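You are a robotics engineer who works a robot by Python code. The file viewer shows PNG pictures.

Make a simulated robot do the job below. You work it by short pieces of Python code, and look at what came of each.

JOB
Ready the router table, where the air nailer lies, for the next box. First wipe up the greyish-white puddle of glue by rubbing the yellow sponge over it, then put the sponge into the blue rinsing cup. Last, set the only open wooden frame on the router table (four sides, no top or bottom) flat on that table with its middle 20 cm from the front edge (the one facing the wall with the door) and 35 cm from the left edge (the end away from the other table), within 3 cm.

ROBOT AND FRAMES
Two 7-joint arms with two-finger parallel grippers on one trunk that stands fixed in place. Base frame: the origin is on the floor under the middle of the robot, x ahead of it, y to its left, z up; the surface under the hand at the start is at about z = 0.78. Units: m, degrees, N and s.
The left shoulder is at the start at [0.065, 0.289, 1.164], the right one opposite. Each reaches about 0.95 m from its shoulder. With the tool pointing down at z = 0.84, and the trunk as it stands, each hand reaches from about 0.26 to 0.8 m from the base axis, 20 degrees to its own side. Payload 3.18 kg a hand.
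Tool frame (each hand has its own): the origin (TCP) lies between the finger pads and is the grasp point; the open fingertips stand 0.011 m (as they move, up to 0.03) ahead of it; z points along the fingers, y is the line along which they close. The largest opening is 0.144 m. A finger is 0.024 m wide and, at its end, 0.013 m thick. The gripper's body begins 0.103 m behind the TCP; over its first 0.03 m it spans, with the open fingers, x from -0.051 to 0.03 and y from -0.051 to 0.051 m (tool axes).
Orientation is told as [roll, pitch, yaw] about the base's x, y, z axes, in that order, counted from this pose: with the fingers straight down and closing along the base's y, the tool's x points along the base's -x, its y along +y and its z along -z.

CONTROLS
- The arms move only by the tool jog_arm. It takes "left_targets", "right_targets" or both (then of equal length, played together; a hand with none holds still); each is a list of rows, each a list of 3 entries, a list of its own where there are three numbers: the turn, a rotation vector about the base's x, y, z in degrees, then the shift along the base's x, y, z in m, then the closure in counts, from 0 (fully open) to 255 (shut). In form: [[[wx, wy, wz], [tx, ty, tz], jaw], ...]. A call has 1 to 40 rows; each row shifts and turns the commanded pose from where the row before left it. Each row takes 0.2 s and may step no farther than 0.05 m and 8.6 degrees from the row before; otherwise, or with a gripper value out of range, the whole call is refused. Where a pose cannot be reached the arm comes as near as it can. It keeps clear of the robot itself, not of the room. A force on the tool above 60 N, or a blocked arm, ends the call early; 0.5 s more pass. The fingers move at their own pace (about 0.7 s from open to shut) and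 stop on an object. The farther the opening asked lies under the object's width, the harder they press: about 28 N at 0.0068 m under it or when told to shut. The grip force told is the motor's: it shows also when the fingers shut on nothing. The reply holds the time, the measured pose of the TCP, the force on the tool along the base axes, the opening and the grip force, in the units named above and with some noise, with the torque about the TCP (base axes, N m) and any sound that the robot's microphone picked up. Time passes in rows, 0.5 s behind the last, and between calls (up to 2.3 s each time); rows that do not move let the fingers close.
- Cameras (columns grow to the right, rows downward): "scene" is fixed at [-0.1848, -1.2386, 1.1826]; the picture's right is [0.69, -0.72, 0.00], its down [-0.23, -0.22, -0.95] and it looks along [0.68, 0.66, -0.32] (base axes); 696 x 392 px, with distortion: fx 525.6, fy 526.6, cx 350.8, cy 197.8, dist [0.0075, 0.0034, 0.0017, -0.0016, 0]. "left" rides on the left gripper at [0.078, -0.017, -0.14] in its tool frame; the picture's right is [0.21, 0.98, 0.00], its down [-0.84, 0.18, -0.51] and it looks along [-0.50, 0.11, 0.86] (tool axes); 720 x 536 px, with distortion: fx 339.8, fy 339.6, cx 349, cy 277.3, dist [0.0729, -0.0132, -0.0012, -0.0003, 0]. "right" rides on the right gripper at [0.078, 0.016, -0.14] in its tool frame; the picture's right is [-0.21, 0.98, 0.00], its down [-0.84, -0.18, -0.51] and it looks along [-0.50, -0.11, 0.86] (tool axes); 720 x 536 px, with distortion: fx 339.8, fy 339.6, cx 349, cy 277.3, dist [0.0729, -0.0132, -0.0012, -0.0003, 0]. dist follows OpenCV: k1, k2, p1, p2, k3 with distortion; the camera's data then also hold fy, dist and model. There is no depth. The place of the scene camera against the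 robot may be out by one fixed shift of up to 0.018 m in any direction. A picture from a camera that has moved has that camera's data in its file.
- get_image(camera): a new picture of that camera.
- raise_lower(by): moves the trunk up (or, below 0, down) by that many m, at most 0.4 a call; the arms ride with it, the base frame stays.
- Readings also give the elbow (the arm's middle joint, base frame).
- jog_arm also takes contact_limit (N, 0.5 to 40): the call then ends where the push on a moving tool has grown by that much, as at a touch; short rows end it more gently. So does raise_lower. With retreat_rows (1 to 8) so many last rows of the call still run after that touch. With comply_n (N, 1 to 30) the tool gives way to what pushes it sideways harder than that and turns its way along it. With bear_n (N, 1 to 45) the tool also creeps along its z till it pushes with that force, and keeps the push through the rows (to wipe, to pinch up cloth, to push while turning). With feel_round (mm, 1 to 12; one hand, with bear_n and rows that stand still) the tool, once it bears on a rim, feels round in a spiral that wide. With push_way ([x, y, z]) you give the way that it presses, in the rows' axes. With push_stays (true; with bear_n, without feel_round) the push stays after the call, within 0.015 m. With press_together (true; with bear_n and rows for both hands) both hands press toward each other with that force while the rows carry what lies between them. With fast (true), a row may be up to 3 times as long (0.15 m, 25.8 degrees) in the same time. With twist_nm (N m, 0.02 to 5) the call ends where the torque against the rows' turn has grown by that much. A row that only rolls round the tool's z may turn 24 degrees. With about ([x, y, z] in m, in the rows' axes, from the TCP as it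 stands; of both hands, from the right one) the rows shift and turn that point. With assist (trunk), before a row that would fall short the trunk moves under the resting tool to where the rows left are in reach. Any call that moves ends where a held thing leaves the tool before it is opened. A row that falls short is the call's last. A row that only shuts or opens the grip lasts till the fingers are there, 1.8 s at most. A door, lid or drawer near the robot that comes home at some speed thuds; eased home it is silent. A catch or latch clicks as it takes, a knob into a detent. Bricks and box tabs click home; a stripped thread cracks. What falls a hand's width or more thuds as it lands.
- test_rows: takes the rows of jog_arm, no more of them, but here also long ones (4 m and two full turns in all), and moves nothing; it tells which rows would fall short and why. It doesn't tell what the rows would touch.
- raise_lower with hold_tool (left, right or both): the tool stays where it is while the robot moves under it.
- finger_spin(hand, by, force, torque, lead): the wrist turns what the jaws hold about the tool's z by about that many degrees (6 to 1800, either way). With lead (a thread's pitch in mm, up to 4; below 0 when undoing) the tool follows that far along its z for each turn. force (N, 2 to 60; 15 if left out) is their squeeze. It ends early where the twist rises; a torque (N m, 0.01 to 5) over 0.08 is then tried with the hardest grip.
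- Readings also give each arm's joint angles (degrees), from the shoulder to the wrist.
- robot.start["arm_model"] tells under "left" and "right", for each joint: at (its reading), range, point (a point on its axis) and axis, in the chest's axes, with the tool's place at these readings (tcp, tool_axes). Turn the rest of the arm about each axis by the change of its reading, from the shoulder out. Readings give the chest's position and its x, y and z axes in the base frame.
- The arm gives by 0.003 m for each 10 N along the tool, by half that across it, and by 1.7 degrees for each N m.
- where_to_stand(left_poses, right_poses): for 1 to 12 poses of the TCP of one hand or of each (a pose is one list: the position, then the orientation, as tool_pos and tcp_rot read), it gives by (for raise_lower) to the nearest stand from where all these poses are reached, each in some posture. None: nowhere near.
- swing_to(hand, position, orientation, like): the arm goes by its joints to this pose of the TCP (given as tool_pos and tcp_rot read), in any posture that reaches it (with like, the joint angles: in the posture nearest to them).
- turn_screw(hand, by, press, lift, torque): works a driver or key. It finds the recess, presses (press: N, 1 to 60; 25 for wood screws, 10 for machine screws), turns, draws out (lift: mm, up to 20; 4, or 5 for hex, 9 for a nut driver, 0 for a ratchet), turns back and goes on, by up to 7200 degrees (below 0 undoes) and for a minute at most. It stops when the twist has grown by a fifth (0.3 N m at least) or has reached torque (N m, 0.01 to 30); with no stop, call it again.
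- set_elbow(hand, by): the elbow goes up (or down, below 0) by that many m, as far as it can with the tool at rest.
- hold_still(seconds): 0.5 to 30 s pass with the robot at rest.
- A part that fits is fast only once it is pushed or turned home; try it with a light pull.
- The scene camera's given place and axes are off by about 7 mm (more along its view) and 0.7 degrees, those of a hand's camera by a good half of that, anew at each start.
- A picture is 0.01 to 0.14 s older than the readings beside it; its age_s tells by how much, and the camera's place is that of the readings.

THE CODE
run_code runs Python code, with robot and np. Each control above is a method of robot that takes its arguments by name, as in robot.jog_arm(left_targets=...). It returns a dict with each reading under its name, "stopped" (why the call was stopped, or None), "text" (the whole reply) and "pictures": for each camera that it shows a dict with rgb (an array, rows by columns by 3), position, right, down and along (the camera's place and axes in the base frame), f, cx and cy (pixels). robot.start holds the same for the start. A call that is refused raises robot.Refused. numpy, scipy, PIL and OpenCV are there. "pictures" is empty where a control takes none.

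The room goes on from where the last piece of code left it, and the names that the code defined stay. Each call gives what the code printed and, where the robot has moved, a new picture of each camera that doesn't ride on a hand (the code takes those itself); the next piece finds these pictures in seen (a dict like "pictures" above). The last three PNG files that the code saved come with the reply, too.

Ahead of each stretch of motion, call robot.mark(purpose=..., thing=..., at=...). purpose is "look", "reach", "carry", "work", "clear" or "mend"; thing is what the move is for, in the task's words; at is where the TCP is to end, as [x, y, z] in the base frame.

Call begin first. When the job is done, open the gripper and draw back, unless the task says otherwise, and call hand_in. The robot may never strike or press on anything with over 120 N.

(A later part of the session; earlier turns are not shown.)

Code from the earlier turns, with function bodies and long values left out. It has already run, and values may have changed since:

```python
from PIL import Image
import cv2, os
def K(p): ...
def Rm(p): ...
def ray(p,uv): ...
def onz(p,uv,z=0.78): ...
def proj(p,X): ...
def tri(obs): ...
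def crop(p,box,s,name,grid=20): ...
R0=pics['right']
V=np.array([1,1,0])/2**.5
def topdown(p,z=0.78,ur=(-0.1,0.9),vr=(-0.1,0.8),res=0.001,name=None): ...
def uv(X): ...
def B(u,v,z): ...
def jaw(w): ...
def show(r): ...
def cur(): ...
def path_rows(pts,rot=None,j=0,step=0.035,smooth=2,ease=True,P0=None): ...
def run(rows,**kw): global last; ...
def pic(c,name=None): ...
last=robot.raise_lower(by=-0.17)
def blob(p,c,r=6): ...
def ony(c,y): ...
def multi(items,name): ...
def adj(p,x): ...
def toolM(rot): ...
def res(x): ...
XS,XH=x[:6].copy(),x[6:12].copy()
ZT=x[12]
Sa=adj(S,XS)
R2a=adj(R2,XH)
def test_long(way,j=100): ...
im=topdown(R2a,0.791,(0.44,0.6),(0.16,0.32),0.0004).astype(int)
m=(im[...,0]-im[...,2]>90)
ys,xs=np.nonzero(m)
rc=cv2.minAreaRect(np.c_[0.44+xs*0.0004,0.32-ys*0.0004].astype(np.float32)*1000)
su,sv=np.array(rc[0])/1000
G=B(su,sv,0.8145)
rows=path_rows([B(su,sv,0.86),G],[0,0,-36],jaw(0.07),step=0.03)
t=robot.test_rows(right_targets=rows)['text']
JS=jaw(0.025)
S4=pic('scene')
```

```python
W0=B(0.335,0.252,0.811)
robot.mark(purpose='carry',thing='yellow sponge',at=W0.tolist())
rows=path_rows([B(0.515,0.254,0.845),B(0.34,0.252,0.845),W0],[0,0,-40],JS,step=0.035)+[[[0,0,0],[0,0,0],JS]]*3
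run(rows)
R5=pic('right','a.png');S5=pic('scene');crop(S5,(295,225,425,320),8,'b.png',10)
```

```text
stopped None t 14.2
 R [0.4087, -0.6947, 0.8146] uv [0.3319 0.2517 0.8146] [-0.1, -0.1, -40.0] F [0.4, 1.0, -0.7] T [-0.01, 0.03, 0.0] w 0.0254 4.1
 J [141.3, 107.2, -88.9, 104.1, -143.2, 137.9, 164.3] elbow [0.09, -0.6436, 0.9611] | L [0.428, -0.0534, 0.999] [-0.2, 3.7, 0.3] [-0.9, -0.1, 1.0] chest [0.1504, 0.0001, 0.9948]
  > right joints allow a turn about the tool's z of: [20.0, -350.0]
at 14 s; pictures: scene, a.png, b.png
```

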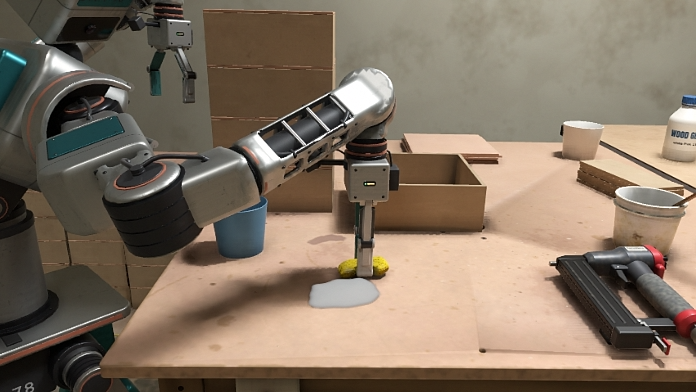

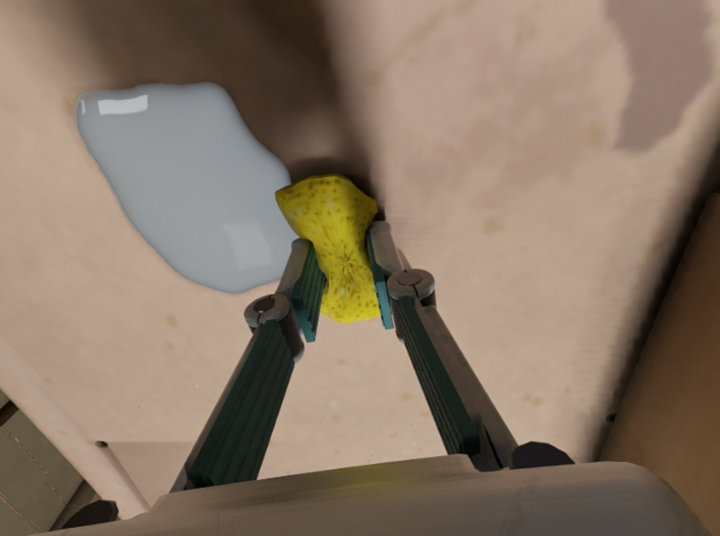

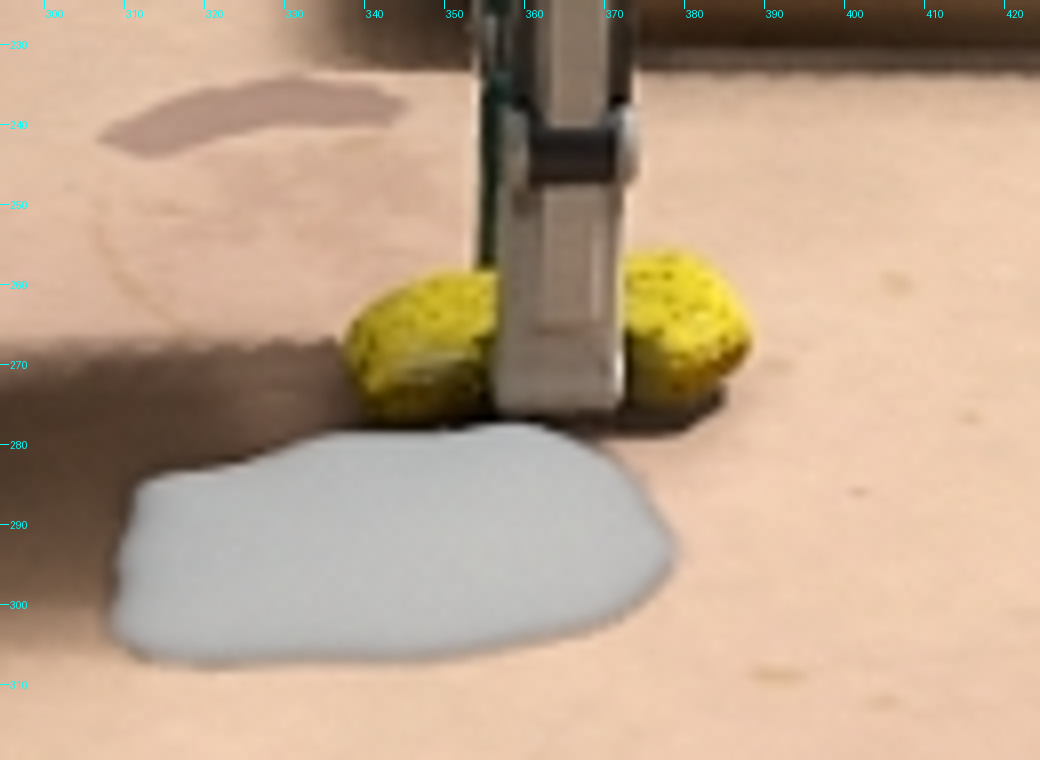

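```python
P,_=cur();z=P[2]
rows=[[[0,0,0],[0,0,-0.002],JS]]+[[[0,0,0],[0,0,0],JS]]*3+path_rows([B(0.332,0.128,z)],None,JS,step=0.02)
t=robot.test_rows(right_targets=rows)['text'];print(len(rows),t)
if 'every row' in t:
    robot.mark(purpose='work',thing='puddle of glue',at=B(0.332,0.128,0.81).tolist())
    run(rows,bear_n=3)
    R6=pic('right','a.png');S6=pic('scene');crop(S6,(285,245,415,340),8,'b.png',10)
```

```text
14 every row is in reach
stopped None t 17.5
 R [0.3223, -0.7832, 0.8085] uv [0.3334 0.1281 0.8085] [0.3, -0.1, -40.1] F [1.7, 0.5, 3.2] T [0.0, -0.03, -0.01] w 0.0251 3.2
 J [132.9, 115.8, -81.8, 93.6, -142.4, 134.2, 147.3] elbow [0.0339, -0.6302, 0.9695] | L [0.4276, -0.0536, 0.9993] [-0.2, 3.7, 0.3] [0.2, -1.0, 1.5] chest [0.1503, 0.0004, 0.9948]
  > right joints allow a turn about the tool's z of: [40.0, -330.0]
at 18 s; pictures: scene, a.png, b.png
```

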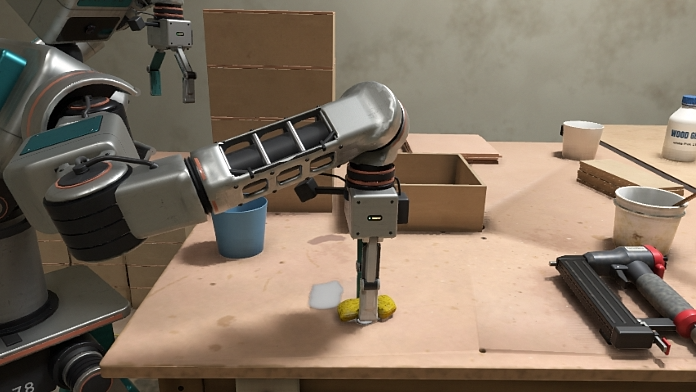

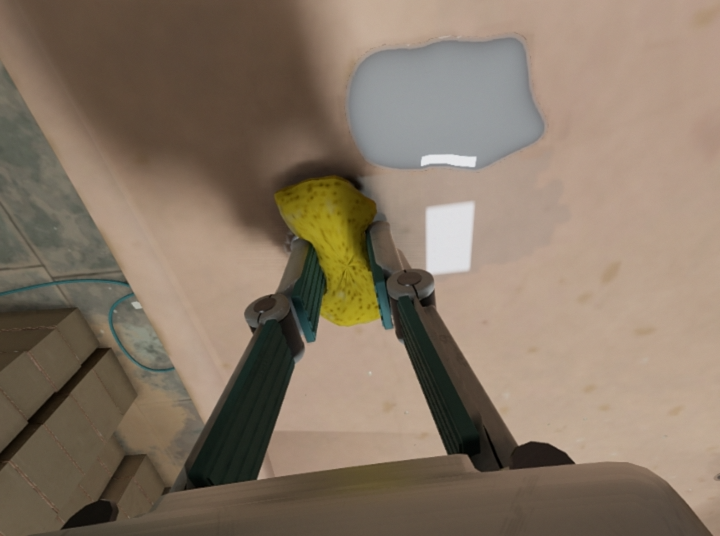

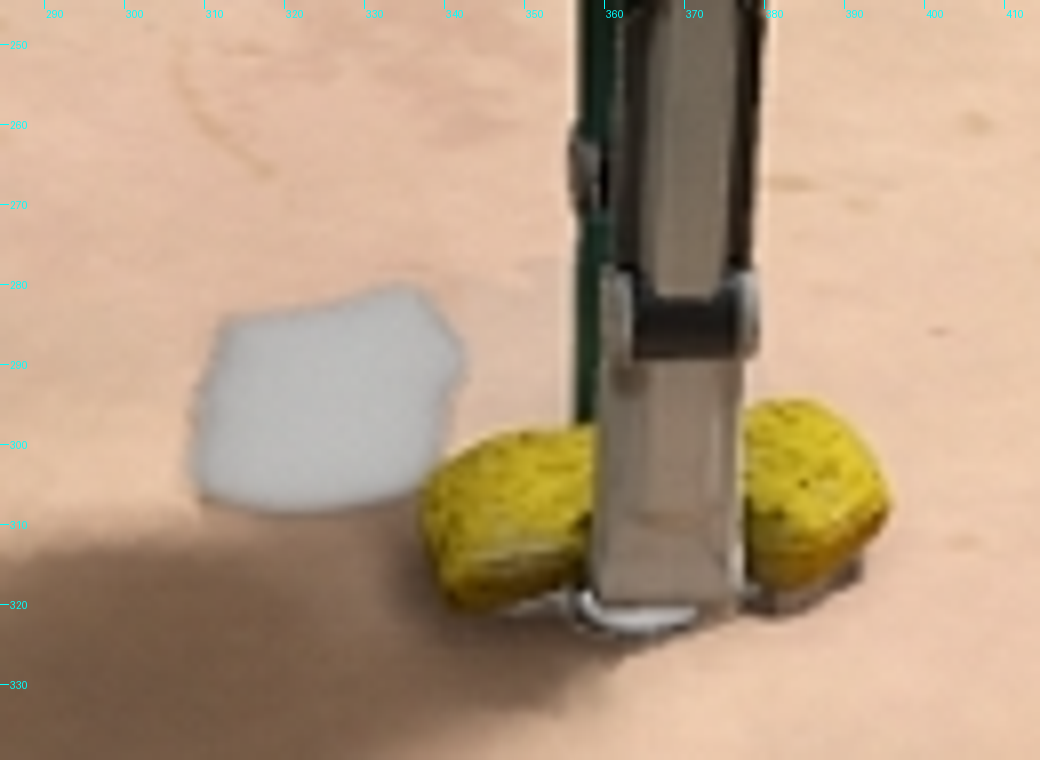

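```python
def wipe(pts,step=0.01,n=3,rot=None):
    P,_=cur();z=P[2]
    rows=path_rows([B(u,v,z) for u,v in pts],rot,JS,step=step,ease=False,smooth=1)
    t=robot.test_rows(right_targets=rows)['text'];print(len(rows),t)
    if 'every row' in t:
        robot.mark(purpose='work',thing='puddle of glue',at=B(*pts[-1],z).tolist())
        run(rows,bear_n=n)
def lookw():
    global Rw,Sw
    Rw=pic('right','a.png');Sw=pic('scene');crop(Sw,(275,245,415,345),8,'b.png',10)
    topdown(adj(Rw,XH),ZT,(0.19,0.43),(0.06,0.30),0.00029,'c.png')
wipe([(0.365,0.125),(0.365,0.104),(0.29,0.105),(0.272,0.11),(0.272,0.14),(0.272,0.222)],step=0.008)
lookw()
```

```text
32 every row is in reach
stopped None t 24.5
 R [0.3452, -0.6721, 0.809] uv [0.271  0.2228 0.809 ] [0.0, 0.0, -40.0] F [-1.9, -1.8, 3.3] T [-0.02, 0.09, 0.02] w 0.0256 3.6
 J [134.8, 117.8, -83.0, 114.6, -138.4, 135.7, 166.1] elbow [0.026, -0.6262, 0.9622] | L [0.4274, -0.0538, 0.9994] [-0.2, 3.7, 0.3] [-0.2, -0.2, -0.6] chest [0.1502, 0.0002, 0.9948]
  > right joints allow a turn about the tool's z of: [20.0, -350.0]
at 24 s; pictures: scene, a.png, b.png, c.png
```

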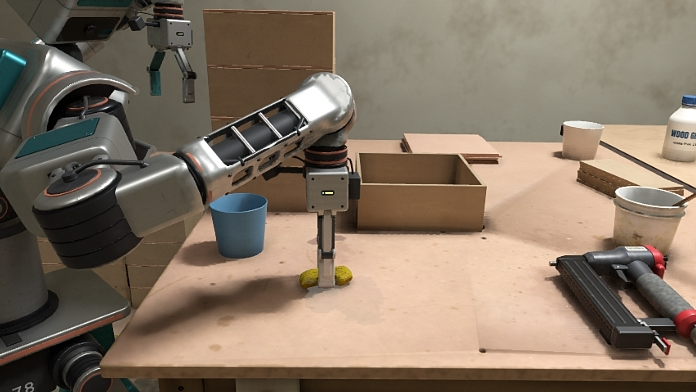

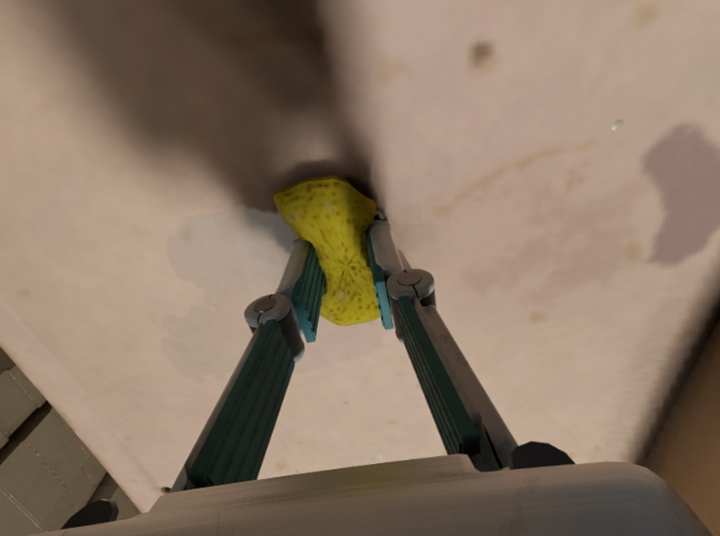

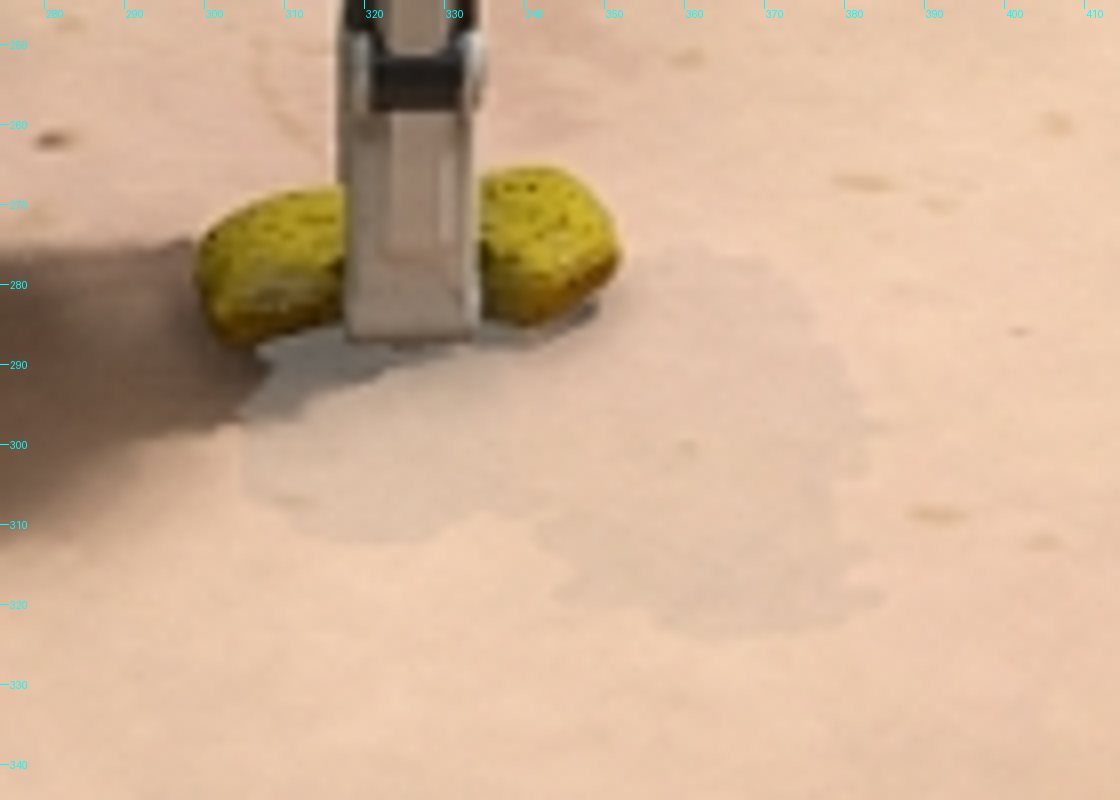

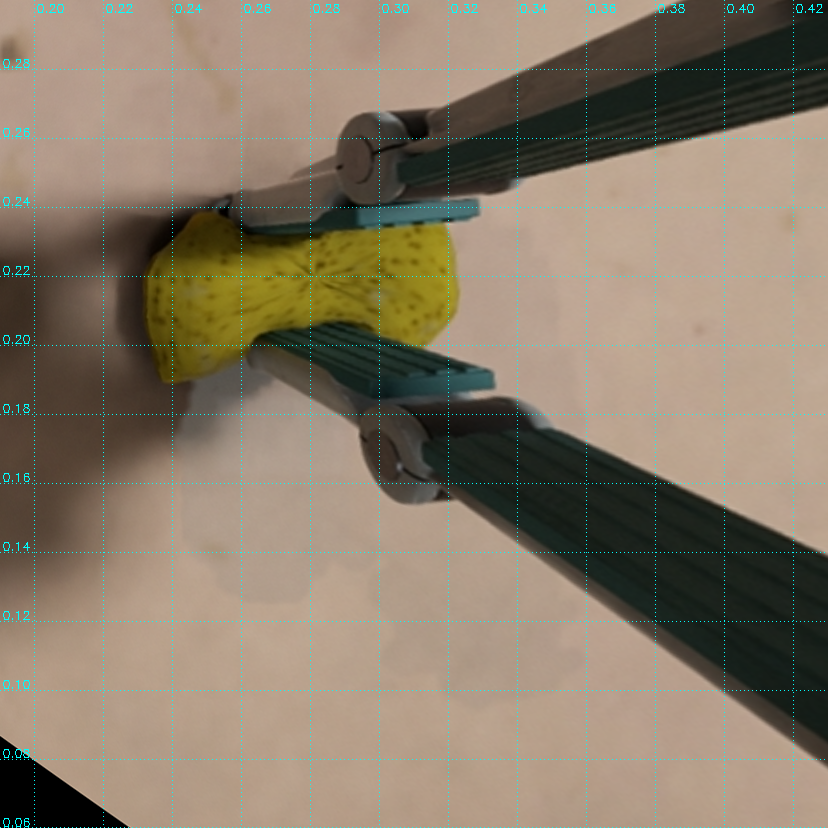

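```python
wipe([(0.30,0.225),(0.30,0.246),(0.258,0.245),(0.256,0.215),(0.28,0.215),(0.33,0.222),(0.355,0.222),(0.355,0.19),(0.33,0.19),(0.28,0.183),(0.255,0.183),(0.255,0.155)],step=0.0105,rot=[0,0,-34])
lookw()
```

```text
34 every row is in reach
stopped None t 31.8
 R [0.2852, -0.7093, 0.8107] uv [0.2549 0.1541 0.8107] [0.3, 0.3, -34.0] F [0.8, 1.0, 1.9] T [0.0, -0.03, 0.0] w 0.0253 3.1
 J [125.7, 126.0, -78.1, 111.5, -131.5, 128.4, 153.9] elbow [-0.0239, -0.6004, 0.9872] | L [0.4275, -0.0536, 0.9994] [-0.2, 3.7, 0.3] [-0.5, -0.2, 0.4] chest [0.1503, 0.0004, 0.9948]
  > right joints allow a turn about the tool's z of: [40.0, -340.0]
at 32 s; pictures: scene, a.png, b.png, c.png
```

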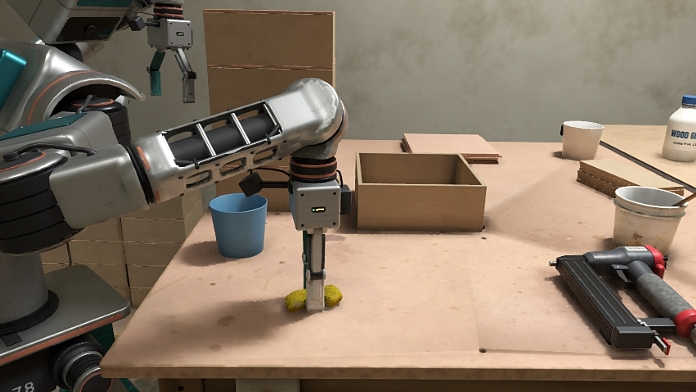

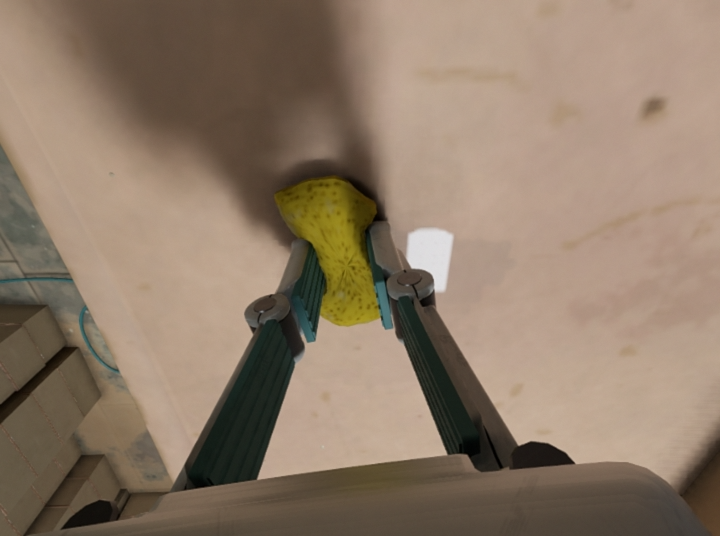

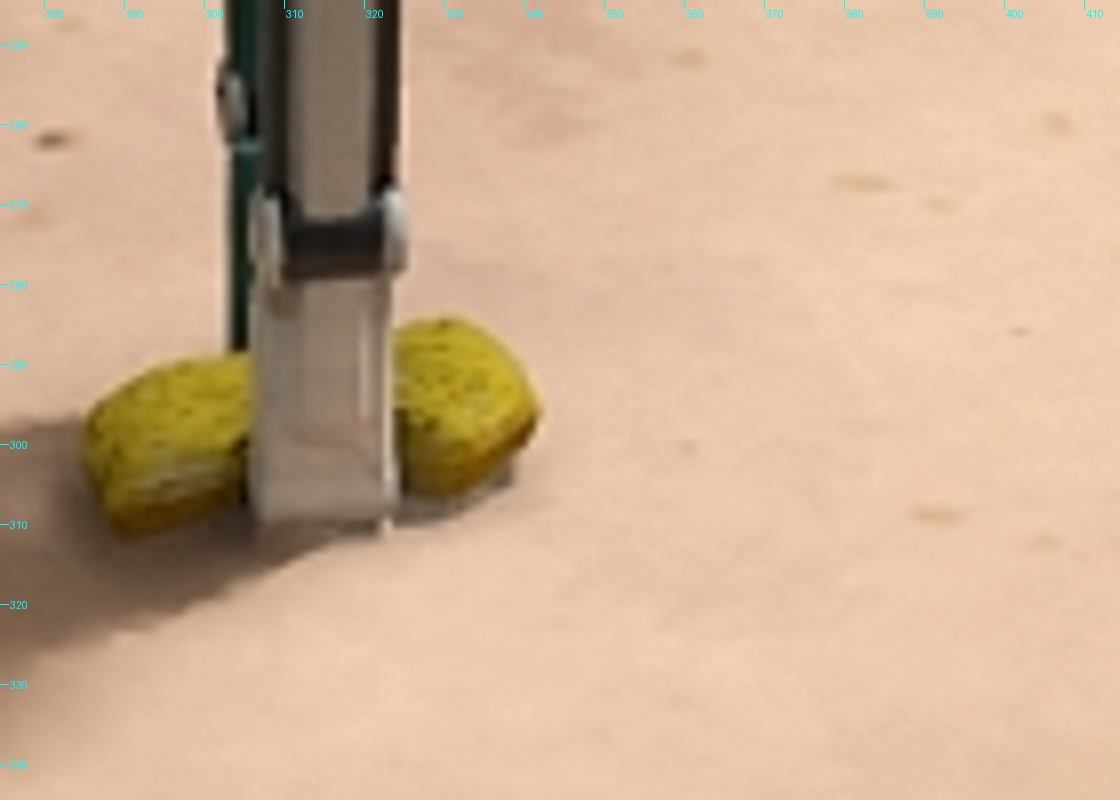

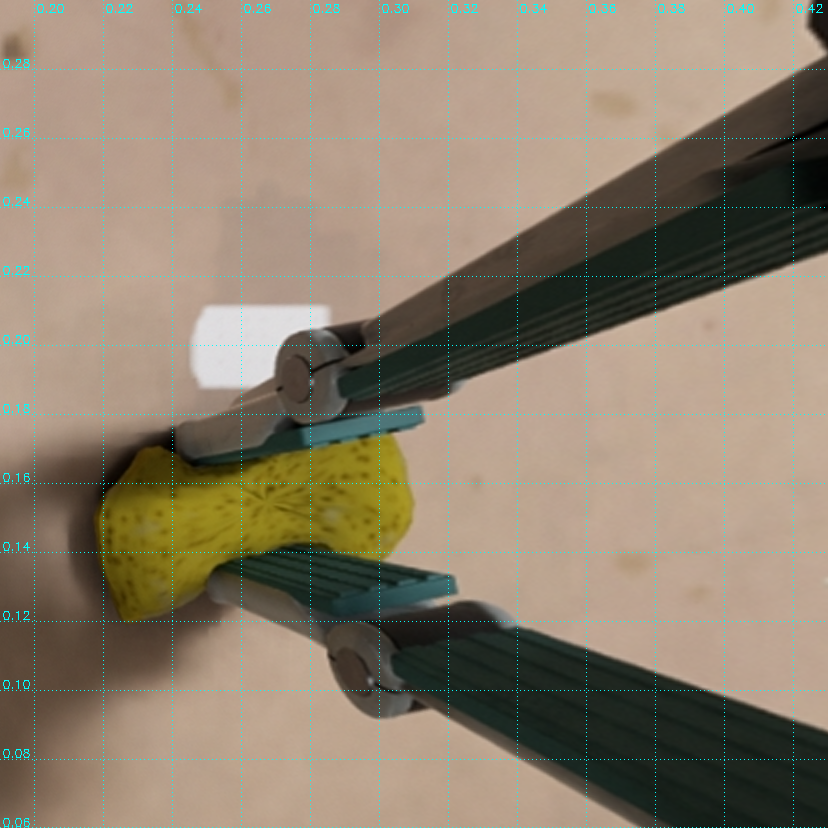

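```python
wipe([(0.33,0.158),(0.358,0.158),(0.358,0.13),(0.35,0.11),(0.315,0.108),(0.29,0.13),(0.262,0.135),(0.262,0.16),(0.268,0.20),(0.268,0.235)],step=0.0105)
lookw()
```

```text
33 every row is in reach
stopped None t 39.0
 R [0.3511, -0.6637, 0.8098] uv [0.2693 0.2329 0.8098] [-0.1, 0.0, -34.1] F [-1.4, -1.0, 2.4] T [-0.03, 0.03, -0.04] w 0.0253 3.9
 J [122.7, 117.8, -76.4, 115.9, -128.0, 125.2, 168.8] elbow [0.0232, -0.6257, 0.9955] | L [0.4273, -0.0538, 0.9994] [-0.2, 3.7, 0.3] [0.3, 0.6, 0.1] chest [0.1501, 0.0002, 0.9949]
  > right joints allow a turn about the tool's z of: [30.0, -350.0]
at 39 s; pictures: scene, a.png, b.png, c.png
```

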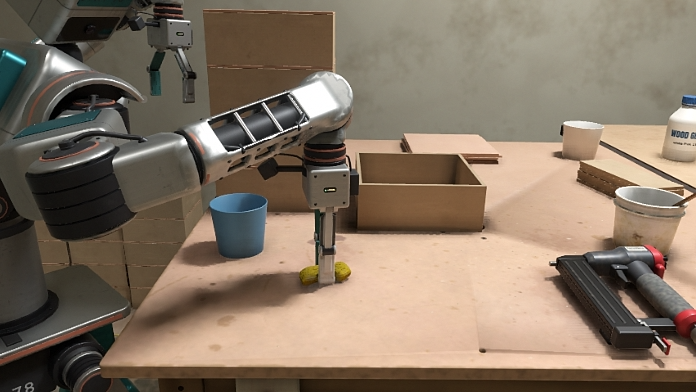

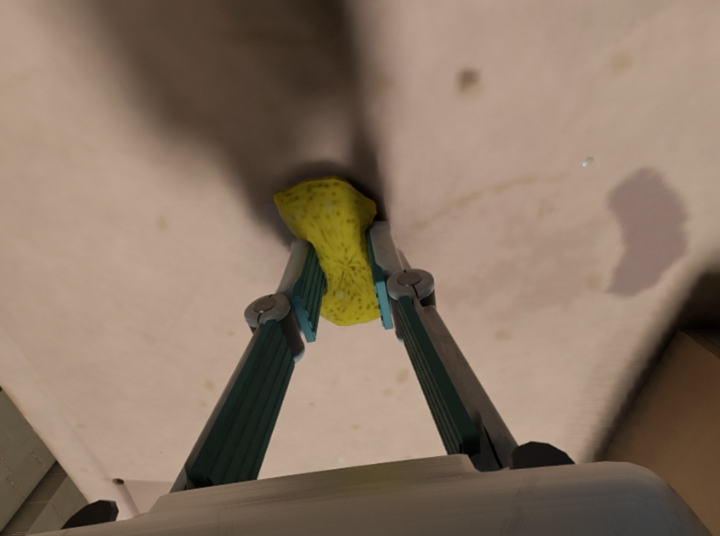

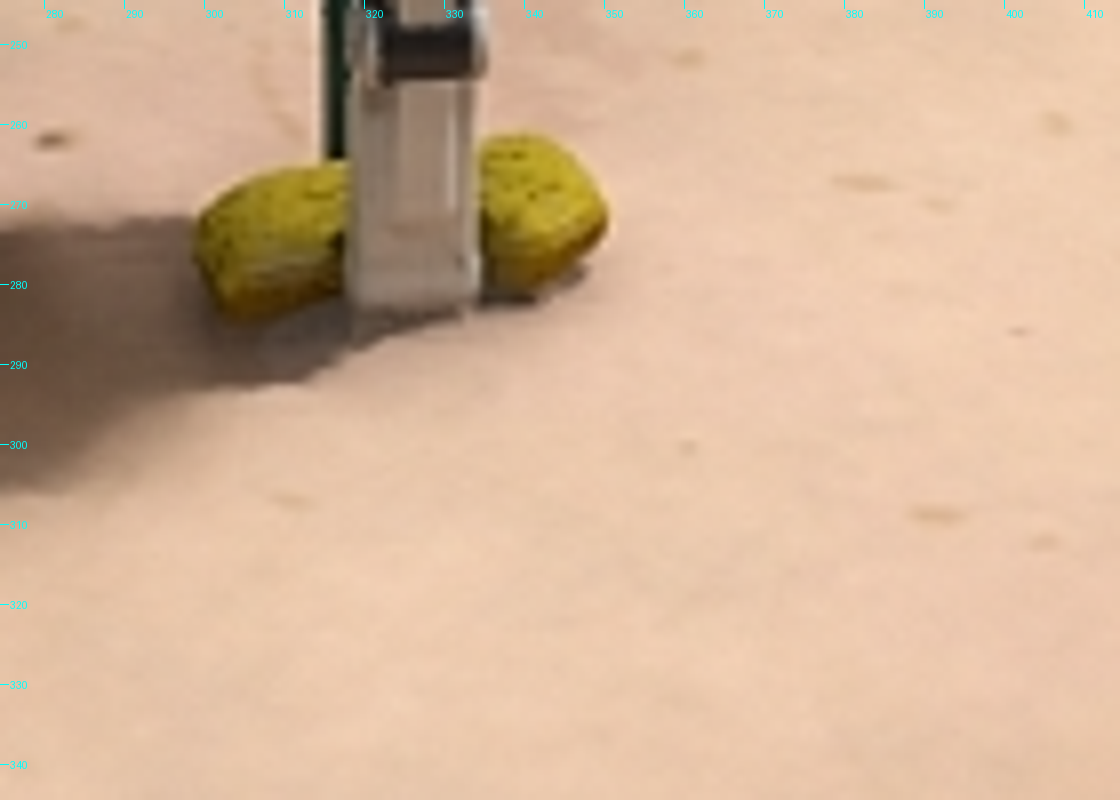

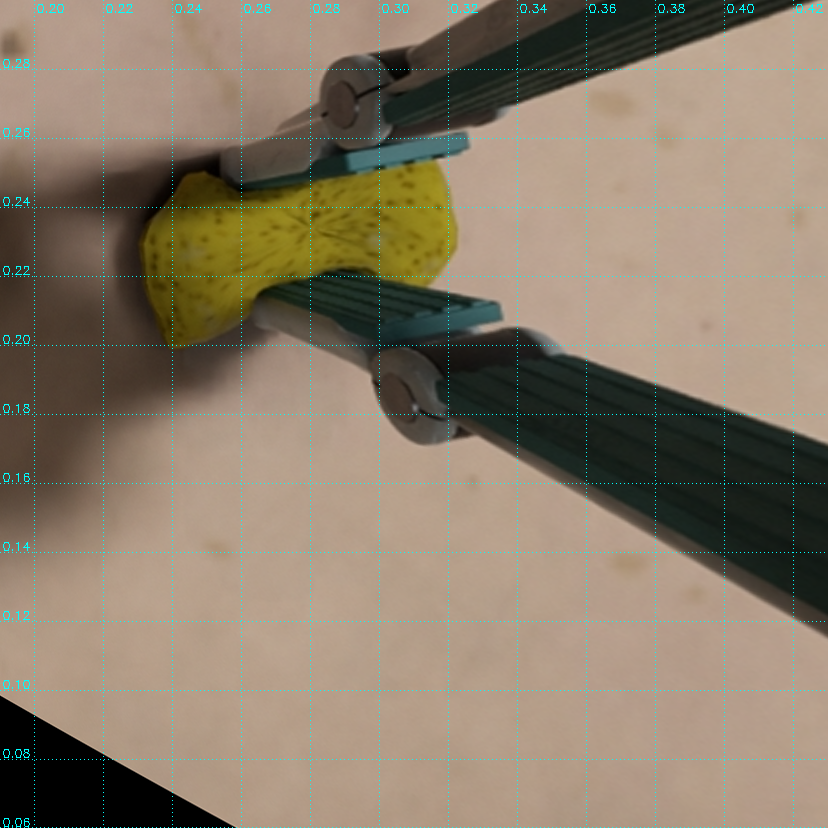

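```python
for yaw in (-10,15,40):
    print(yaw);test_long([(B(.26,.24,.93),[0,0,-25]),(B(.114,.337,.93),[0,0,yaw]),(B(.114,.337,.88),[0,0,yaw])],JS)
print(robot.where_to_stand(right_poses=[list(B(.114,.337,.93))+[0,0,10],list(B(.114,.337,.87))+[0,0,10],list(B(.453,.433,.92))+[0,0,-45],list(B(.453,.433,.845))+[0,0,-45],list(B(.352,.085,.845))+[0,0,-45]])['text'])
R0a=adj(R0,XH);ims=[]
for z in (0.87,0.874,0.878):
    topdown(Sa,z,(0.03,0.19),(0.26,0.42),0.0004,'t1.png');topdown(R0a,z,(0.03,0.19),(0.26,0.42),0.0004,'t2.png')
    ims.append(np.vstack([np.array(Image.open('t1.png')),np.array(Image.open('t2.png'))]))
os.remove('t1.png');os.remove('t2.png')
Image.fromarray(np.hstack(ims)).save('a.png')
def chroma(n=6,name='b.png'):
    a=np.mean([pic('scene')['rgb'].astype(float) for _ in range(n)],0)[235:350,270:420]
    c=cv2.GaussianBlur(a[...,2]/a[...,0],(0,0),0.8);m=np.median(c)
    g=np.clip(128+(c-m)*1500,0,255).astype(np.uint8)
    Image.fromarray(np.hstack([a.astype(np.uint8),np.dstack([g]*3)])).resize((1200,460),Image.BICUBIC).save(name)
chroma()
```

```text
-10
every row is in reach
15
every row is in reach
40
every row is in reach
by: 0.0
at 39 s; pictures: scene, a.png, b.png
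```

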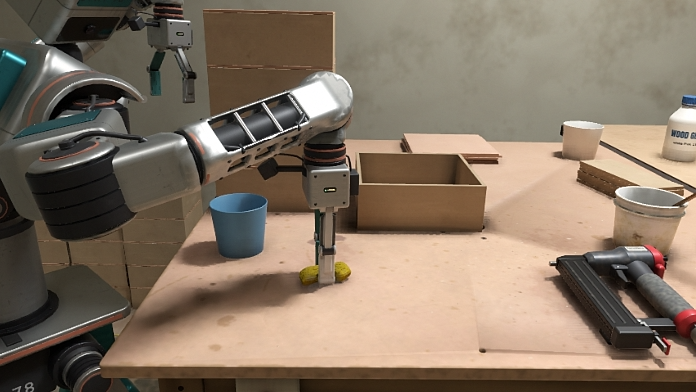

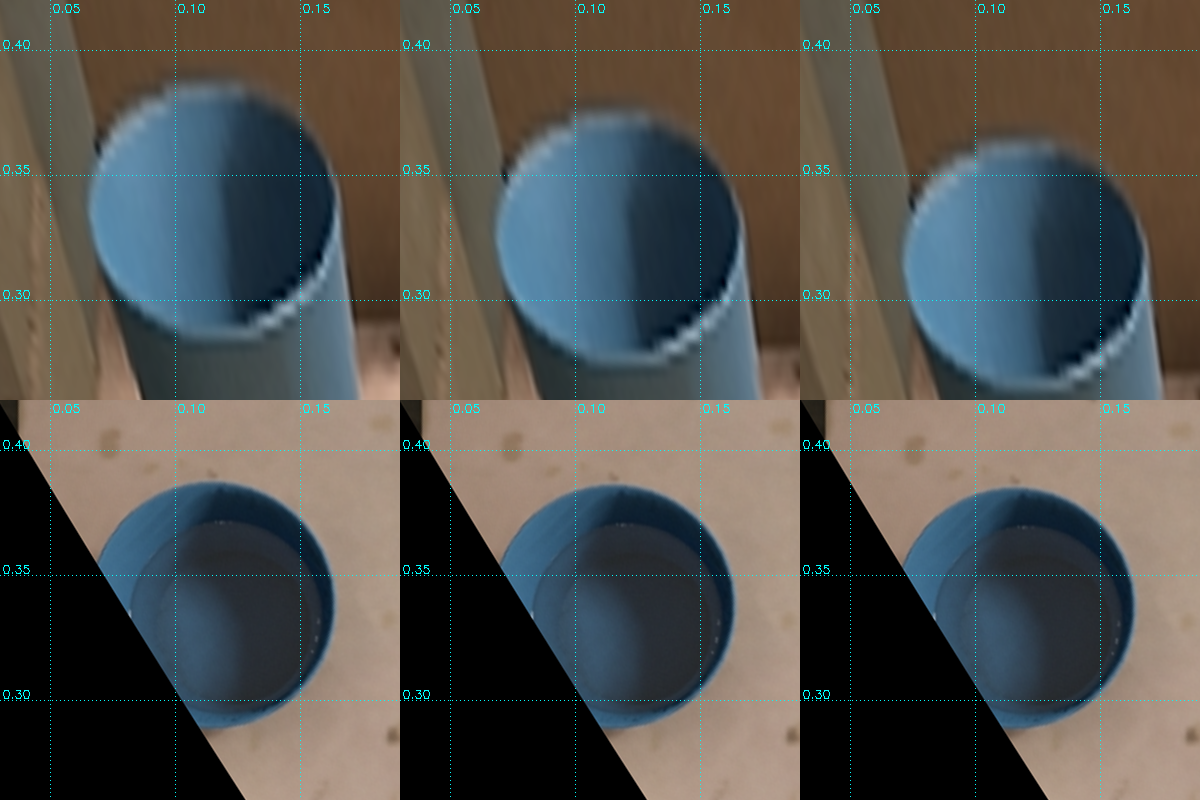

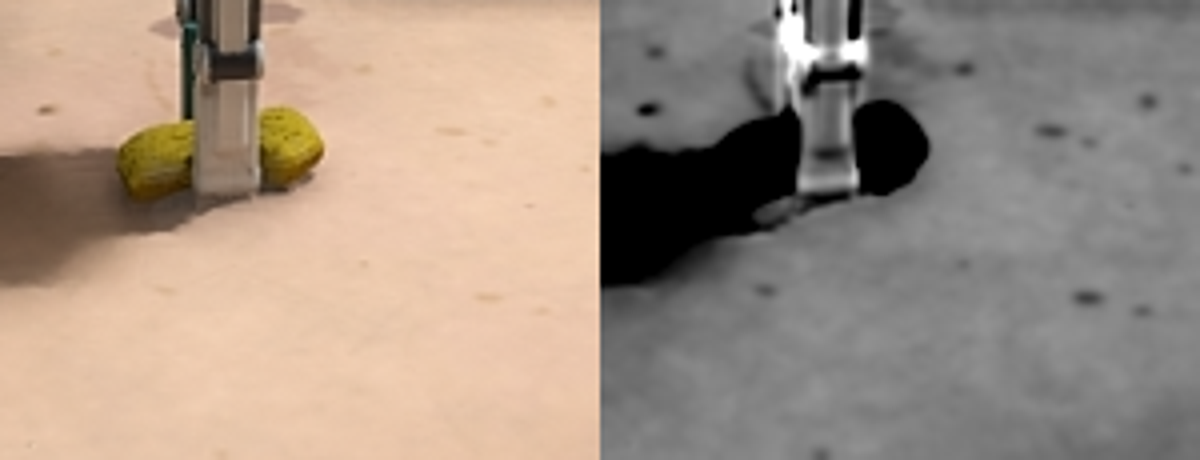

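```python
test_long([(B(.26,.24,.925),[0,0,-25]),(B(.115,.338,.925),[0,0,5]),(B(.115,.338,.87),[0,0,5]),(B(.115,.338,.925),[0,0,5]),(B(.33,.36,.925),[0,0,-20]),(B(.453,.433,.925),[0,0,-45]),(B(.453,.433,.845),[0,0,-45]),(B(.453,.433,.875),[0,0,-45]),(B(.42,.2,.875),[0,0,-45]),(B(.352,.085,.875),[0,0,-45]),(B(.352,.085,.845),[0,0,-45]),(B(.352,.085,.96),[0,0,-45])],JS)
A=B(.116,.338,.918)
rows=path_rows([B(.265,.236,.93),B(.20,.28,.935),B(.125,.332,.93),A],[0,0,5],JS,step=0.035)
t=robot.test_rows(right_targets=rows)['text'];print(len(rows),t)
print([uv(p).round(3).tolist() for p in cur()[0]+np.cumsum([r[1] for r in rows],0)])
```

```text
right hand would fall short: row 12 (row 12: joint 1, 5 at its end (1 is at the shoulder); short by 0.032 m and 0.0 degrees; another posture of the arm reaches the last pose; with assist the robot looks for a place from which the rows are in reach)
13 every row is in reach
[[0.269, 0.233, 0.815], [0.269, 0.233, 0.828], [0.268, 0.234, 0.849], [0.267, 0.235, 0.875], [0.262, 0.238, 0.905], [0.245, 0.249, 0.929], [0.218, 0.268, 0.933], [0.192, 0.286, 0.934], [0.167, 0.303, 0.933], [0.145, 0.318, 0.931], [0.128, 0.33, 0.928], [0.119, 0.336, 0.922], [0.116, 0.338, 0.918]]
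at 39 s; pictures: scene
```

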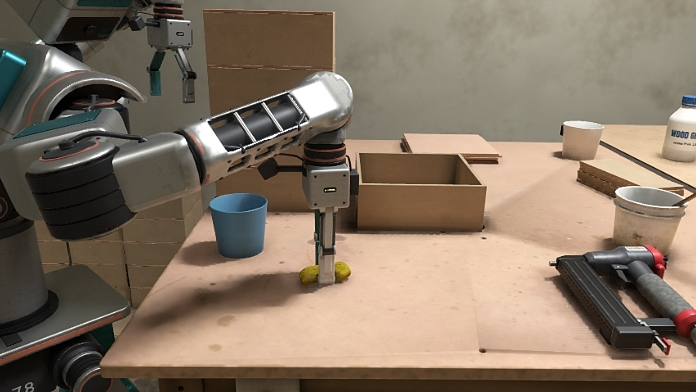

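```python
robot.mark(purpose='carry',thing='yellow sponge',at=B(.116,.338,.872).tolist())
run(rows)
R7=pic('right','a.png');S7=pic('scene');crop(S7,(180,130,420,340),4,'b.png',20)
topdown(adj(R7,XH),0.870,(0.04,0.19),(0.26,0.41),0.00025,'t1.png');topdown(adj(R7,XH),last['right_tool_pos'][2]-0.024,(0.04,0.19),(0.26,0.41),0.00025,'t2.png')
im=np.hstack([np.array(Image.open('t1.png')),np.array(Image.open('t2.png'))]);os.remove('t1.png');os.remove('t2.png');Image.fromarray(im).save('c.png')
```

```text
stopped None t 42.1
 R [0.3174, -0.4799, 0.9159] uv [0.1155 0.3391 0.9159] [0.2, 0.1, 5.0] F [-0.2, -0.5, -1.2] T [0.02, 0.0, -0.01] w 0.0256 3.9
 J [116.7, 111.6, -43.3, 138.7, -116.0, 147.5, 150.4] elbow [0.0562, -0.6356, 1.0226] | L [0.4275, -0.0539, 0.9994] [-0.2, 3.7, 0.3] [0.3, -0.3, -0.4] chest [0.15, 0.0001, 0.9953]
  > right joints allow a turn about the tool's z of: [30.0, -330.0]
at 42 s; pictures: scene, a.png, b.png, c.png
```

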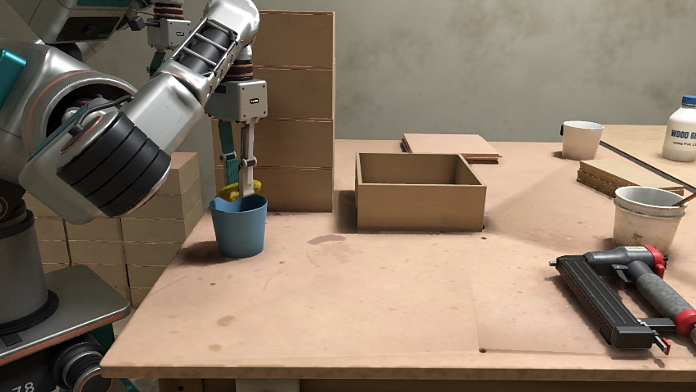

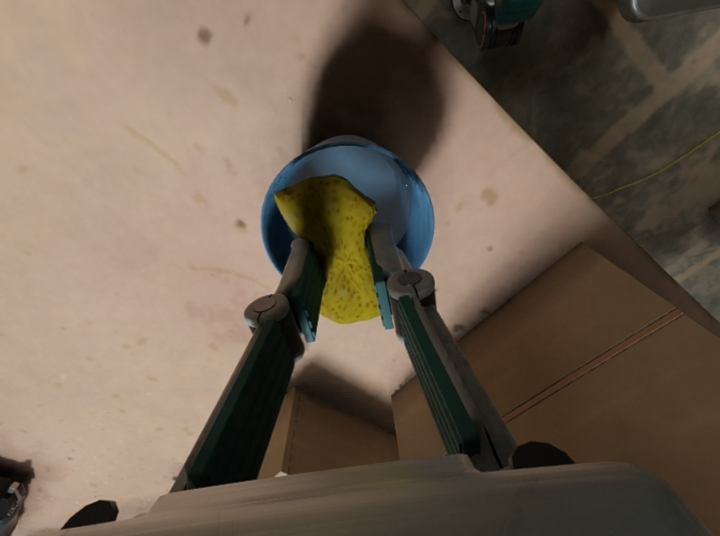

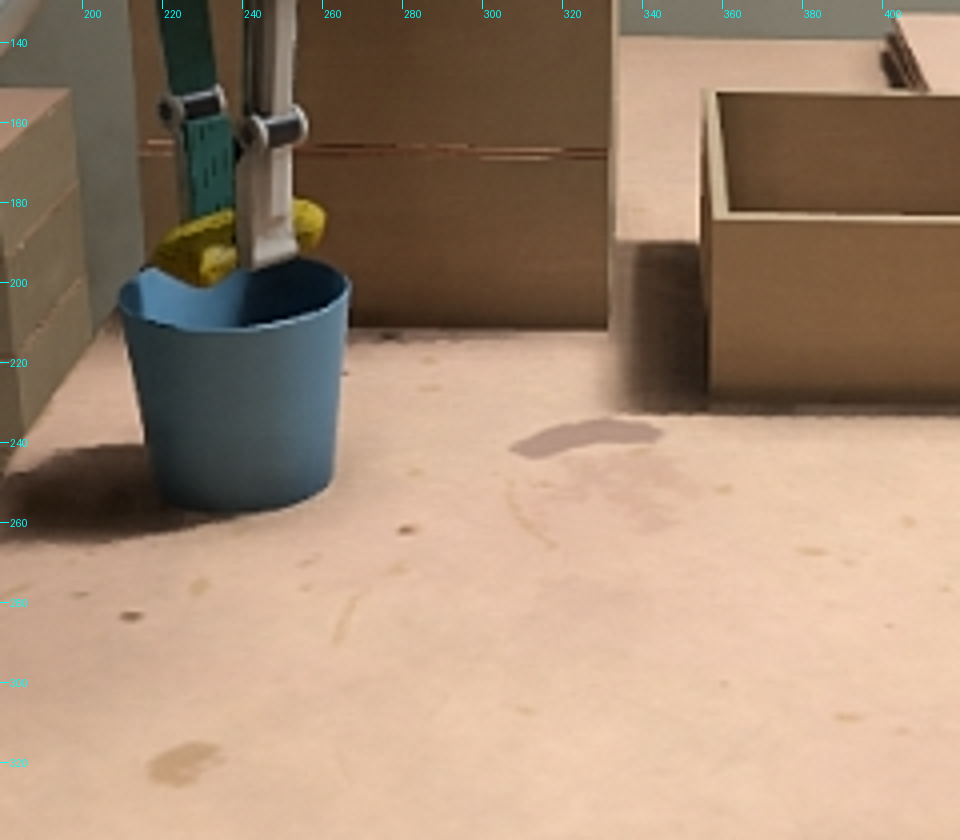

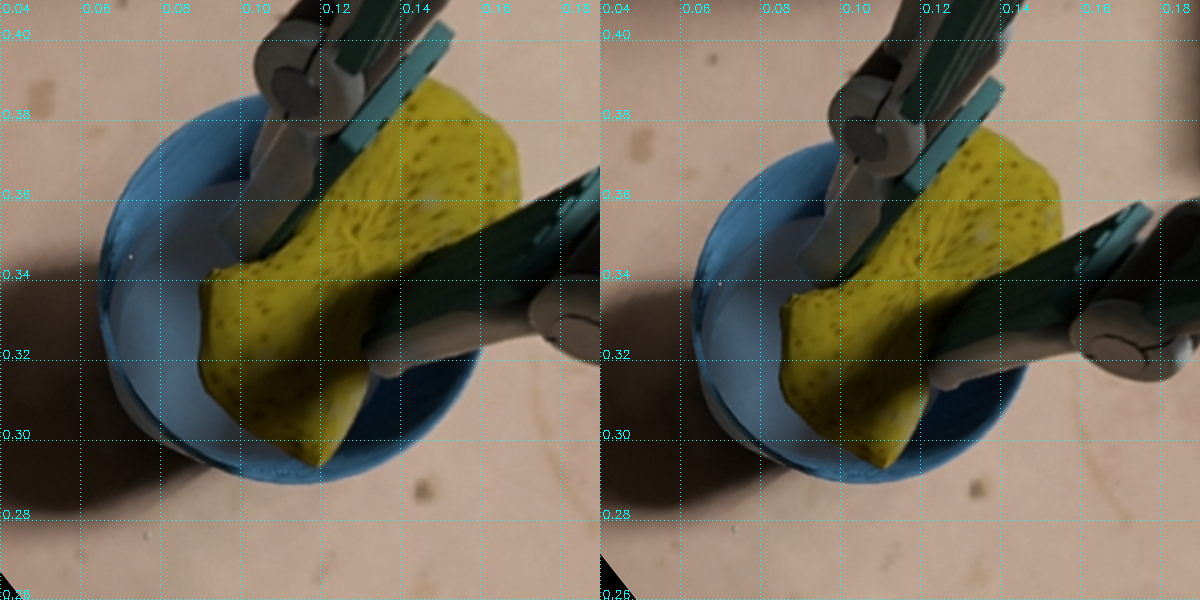

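```python
rows=path_rows([B(.1135,.3395,.902),B(.1135,.3395,.872)],None,JS,step=0.015)
run(rows,contact_limit=4)
R8=pic('right','a.png');S8=pic('scene');crop(S8,(180,140,300,270),7,'b.png',20)
```

```text
stopped None t 44.4
 R [0.3174, -0.4778, 0.8725] uv [0.114  0.3405 0.8725] [0.1, 0.1, 5.1] F [0.5, -0.4, -0.3] T [0.03, -0.03, -0.01] w 0.0256 3.5
 J [122.8, 114.1, -55.8, 143.2, -115.2, 138.6, 155.8] elbow [0.0399, -0.6332, 1.0053] | L [0.4276, -0.0539, 0.9993] [-0.2, 3.7, 0.3] [-0.2, -0.5, 0.6] chest [0.1503, 0.0001, 0.9949]
  > right joints allow a turn about the tool's z of: [30.0, -330.0]
at 44 s; pictures: scene, a.png, b.png
```

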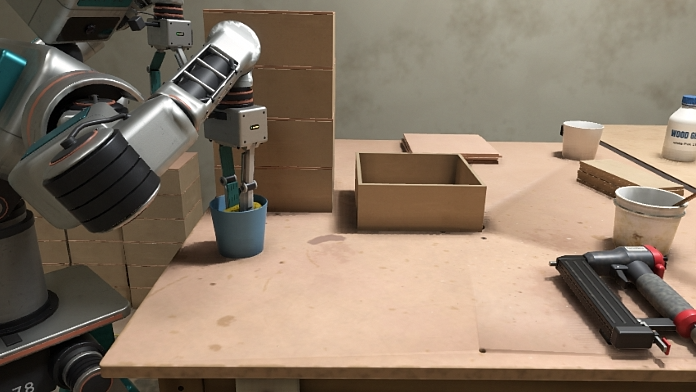

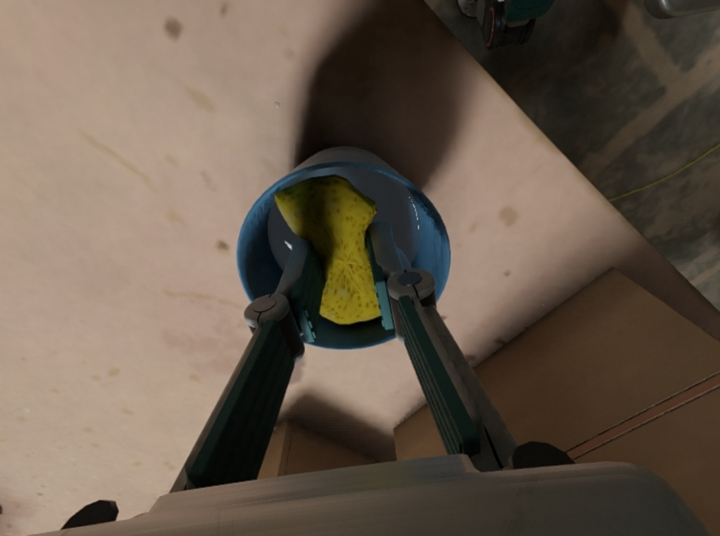

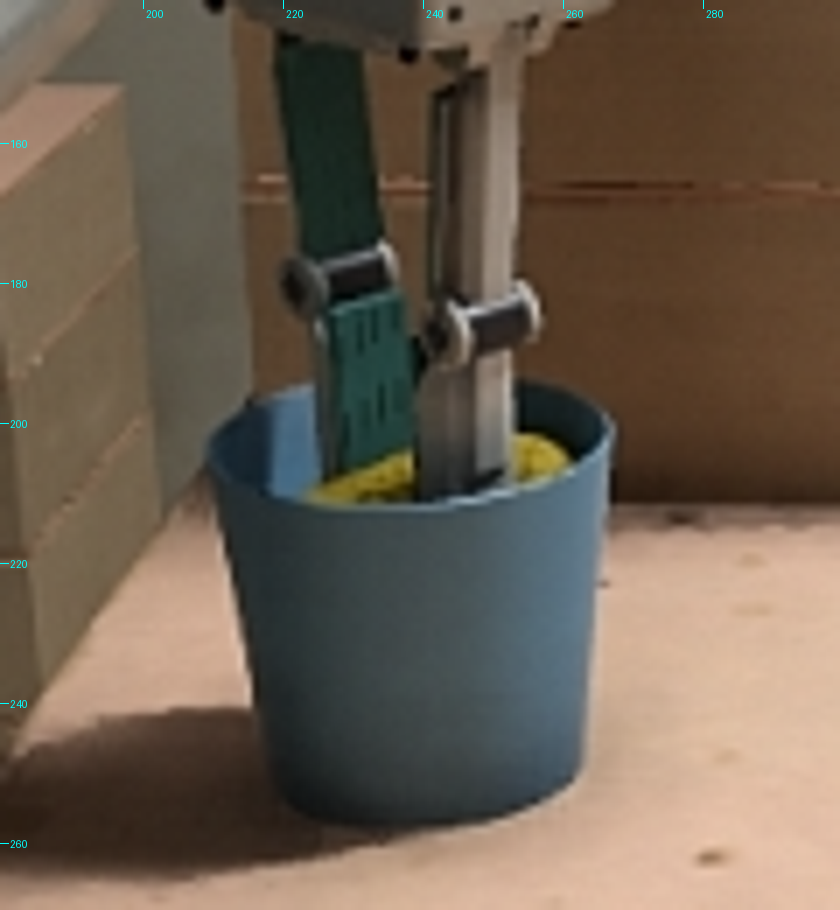

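```python
robot.mark(purpose='clear',thing='yellow sponge',at=B(.114,.339,.925).tolist())
JO=jaw(0.05)
run([[[0,0,0],(-0.001*V).tolist(),jaw(0.037)],[[0,0,0],(-0.001*V).tolist(),JO],[[0,0,0],[0,0,0],JO]])
R9=pic('right','a.png');S9=pic('scene');crop(S9,(180,140,300,270),7,'b.png',20)
topdown(R0a,0.8744,(0.28,0.62),(0.38,0.72),0.0004,'c.png');
```

```text
stopped None t 45.5
 R [0.3155, -0.4801, 0.8727] uv [0.1143 0.3376 0.8727] [0.1, 0.0, 5.1] F [-0.3, -1.1, -1.1] T [0.01, 0.03, -0.02] w 0.0503 0.0
 J [122.8, 114.6, -56.1, 143.3, -115.2, 138.3, 155.5] elbow [0.0361, -0.6281, 1.006] | L [0.4275, -0.0539, 0.9993] [-0.2, 3.7, 0.3] [0.2, 0.3, 0.2] chest [0.1503, 0.0001, 0.9949]
  > right joints allow a turn about the tool's z of: [30.0, -330.0]
at 46 s; pictures: scene, a.png, b.png, c.png
```

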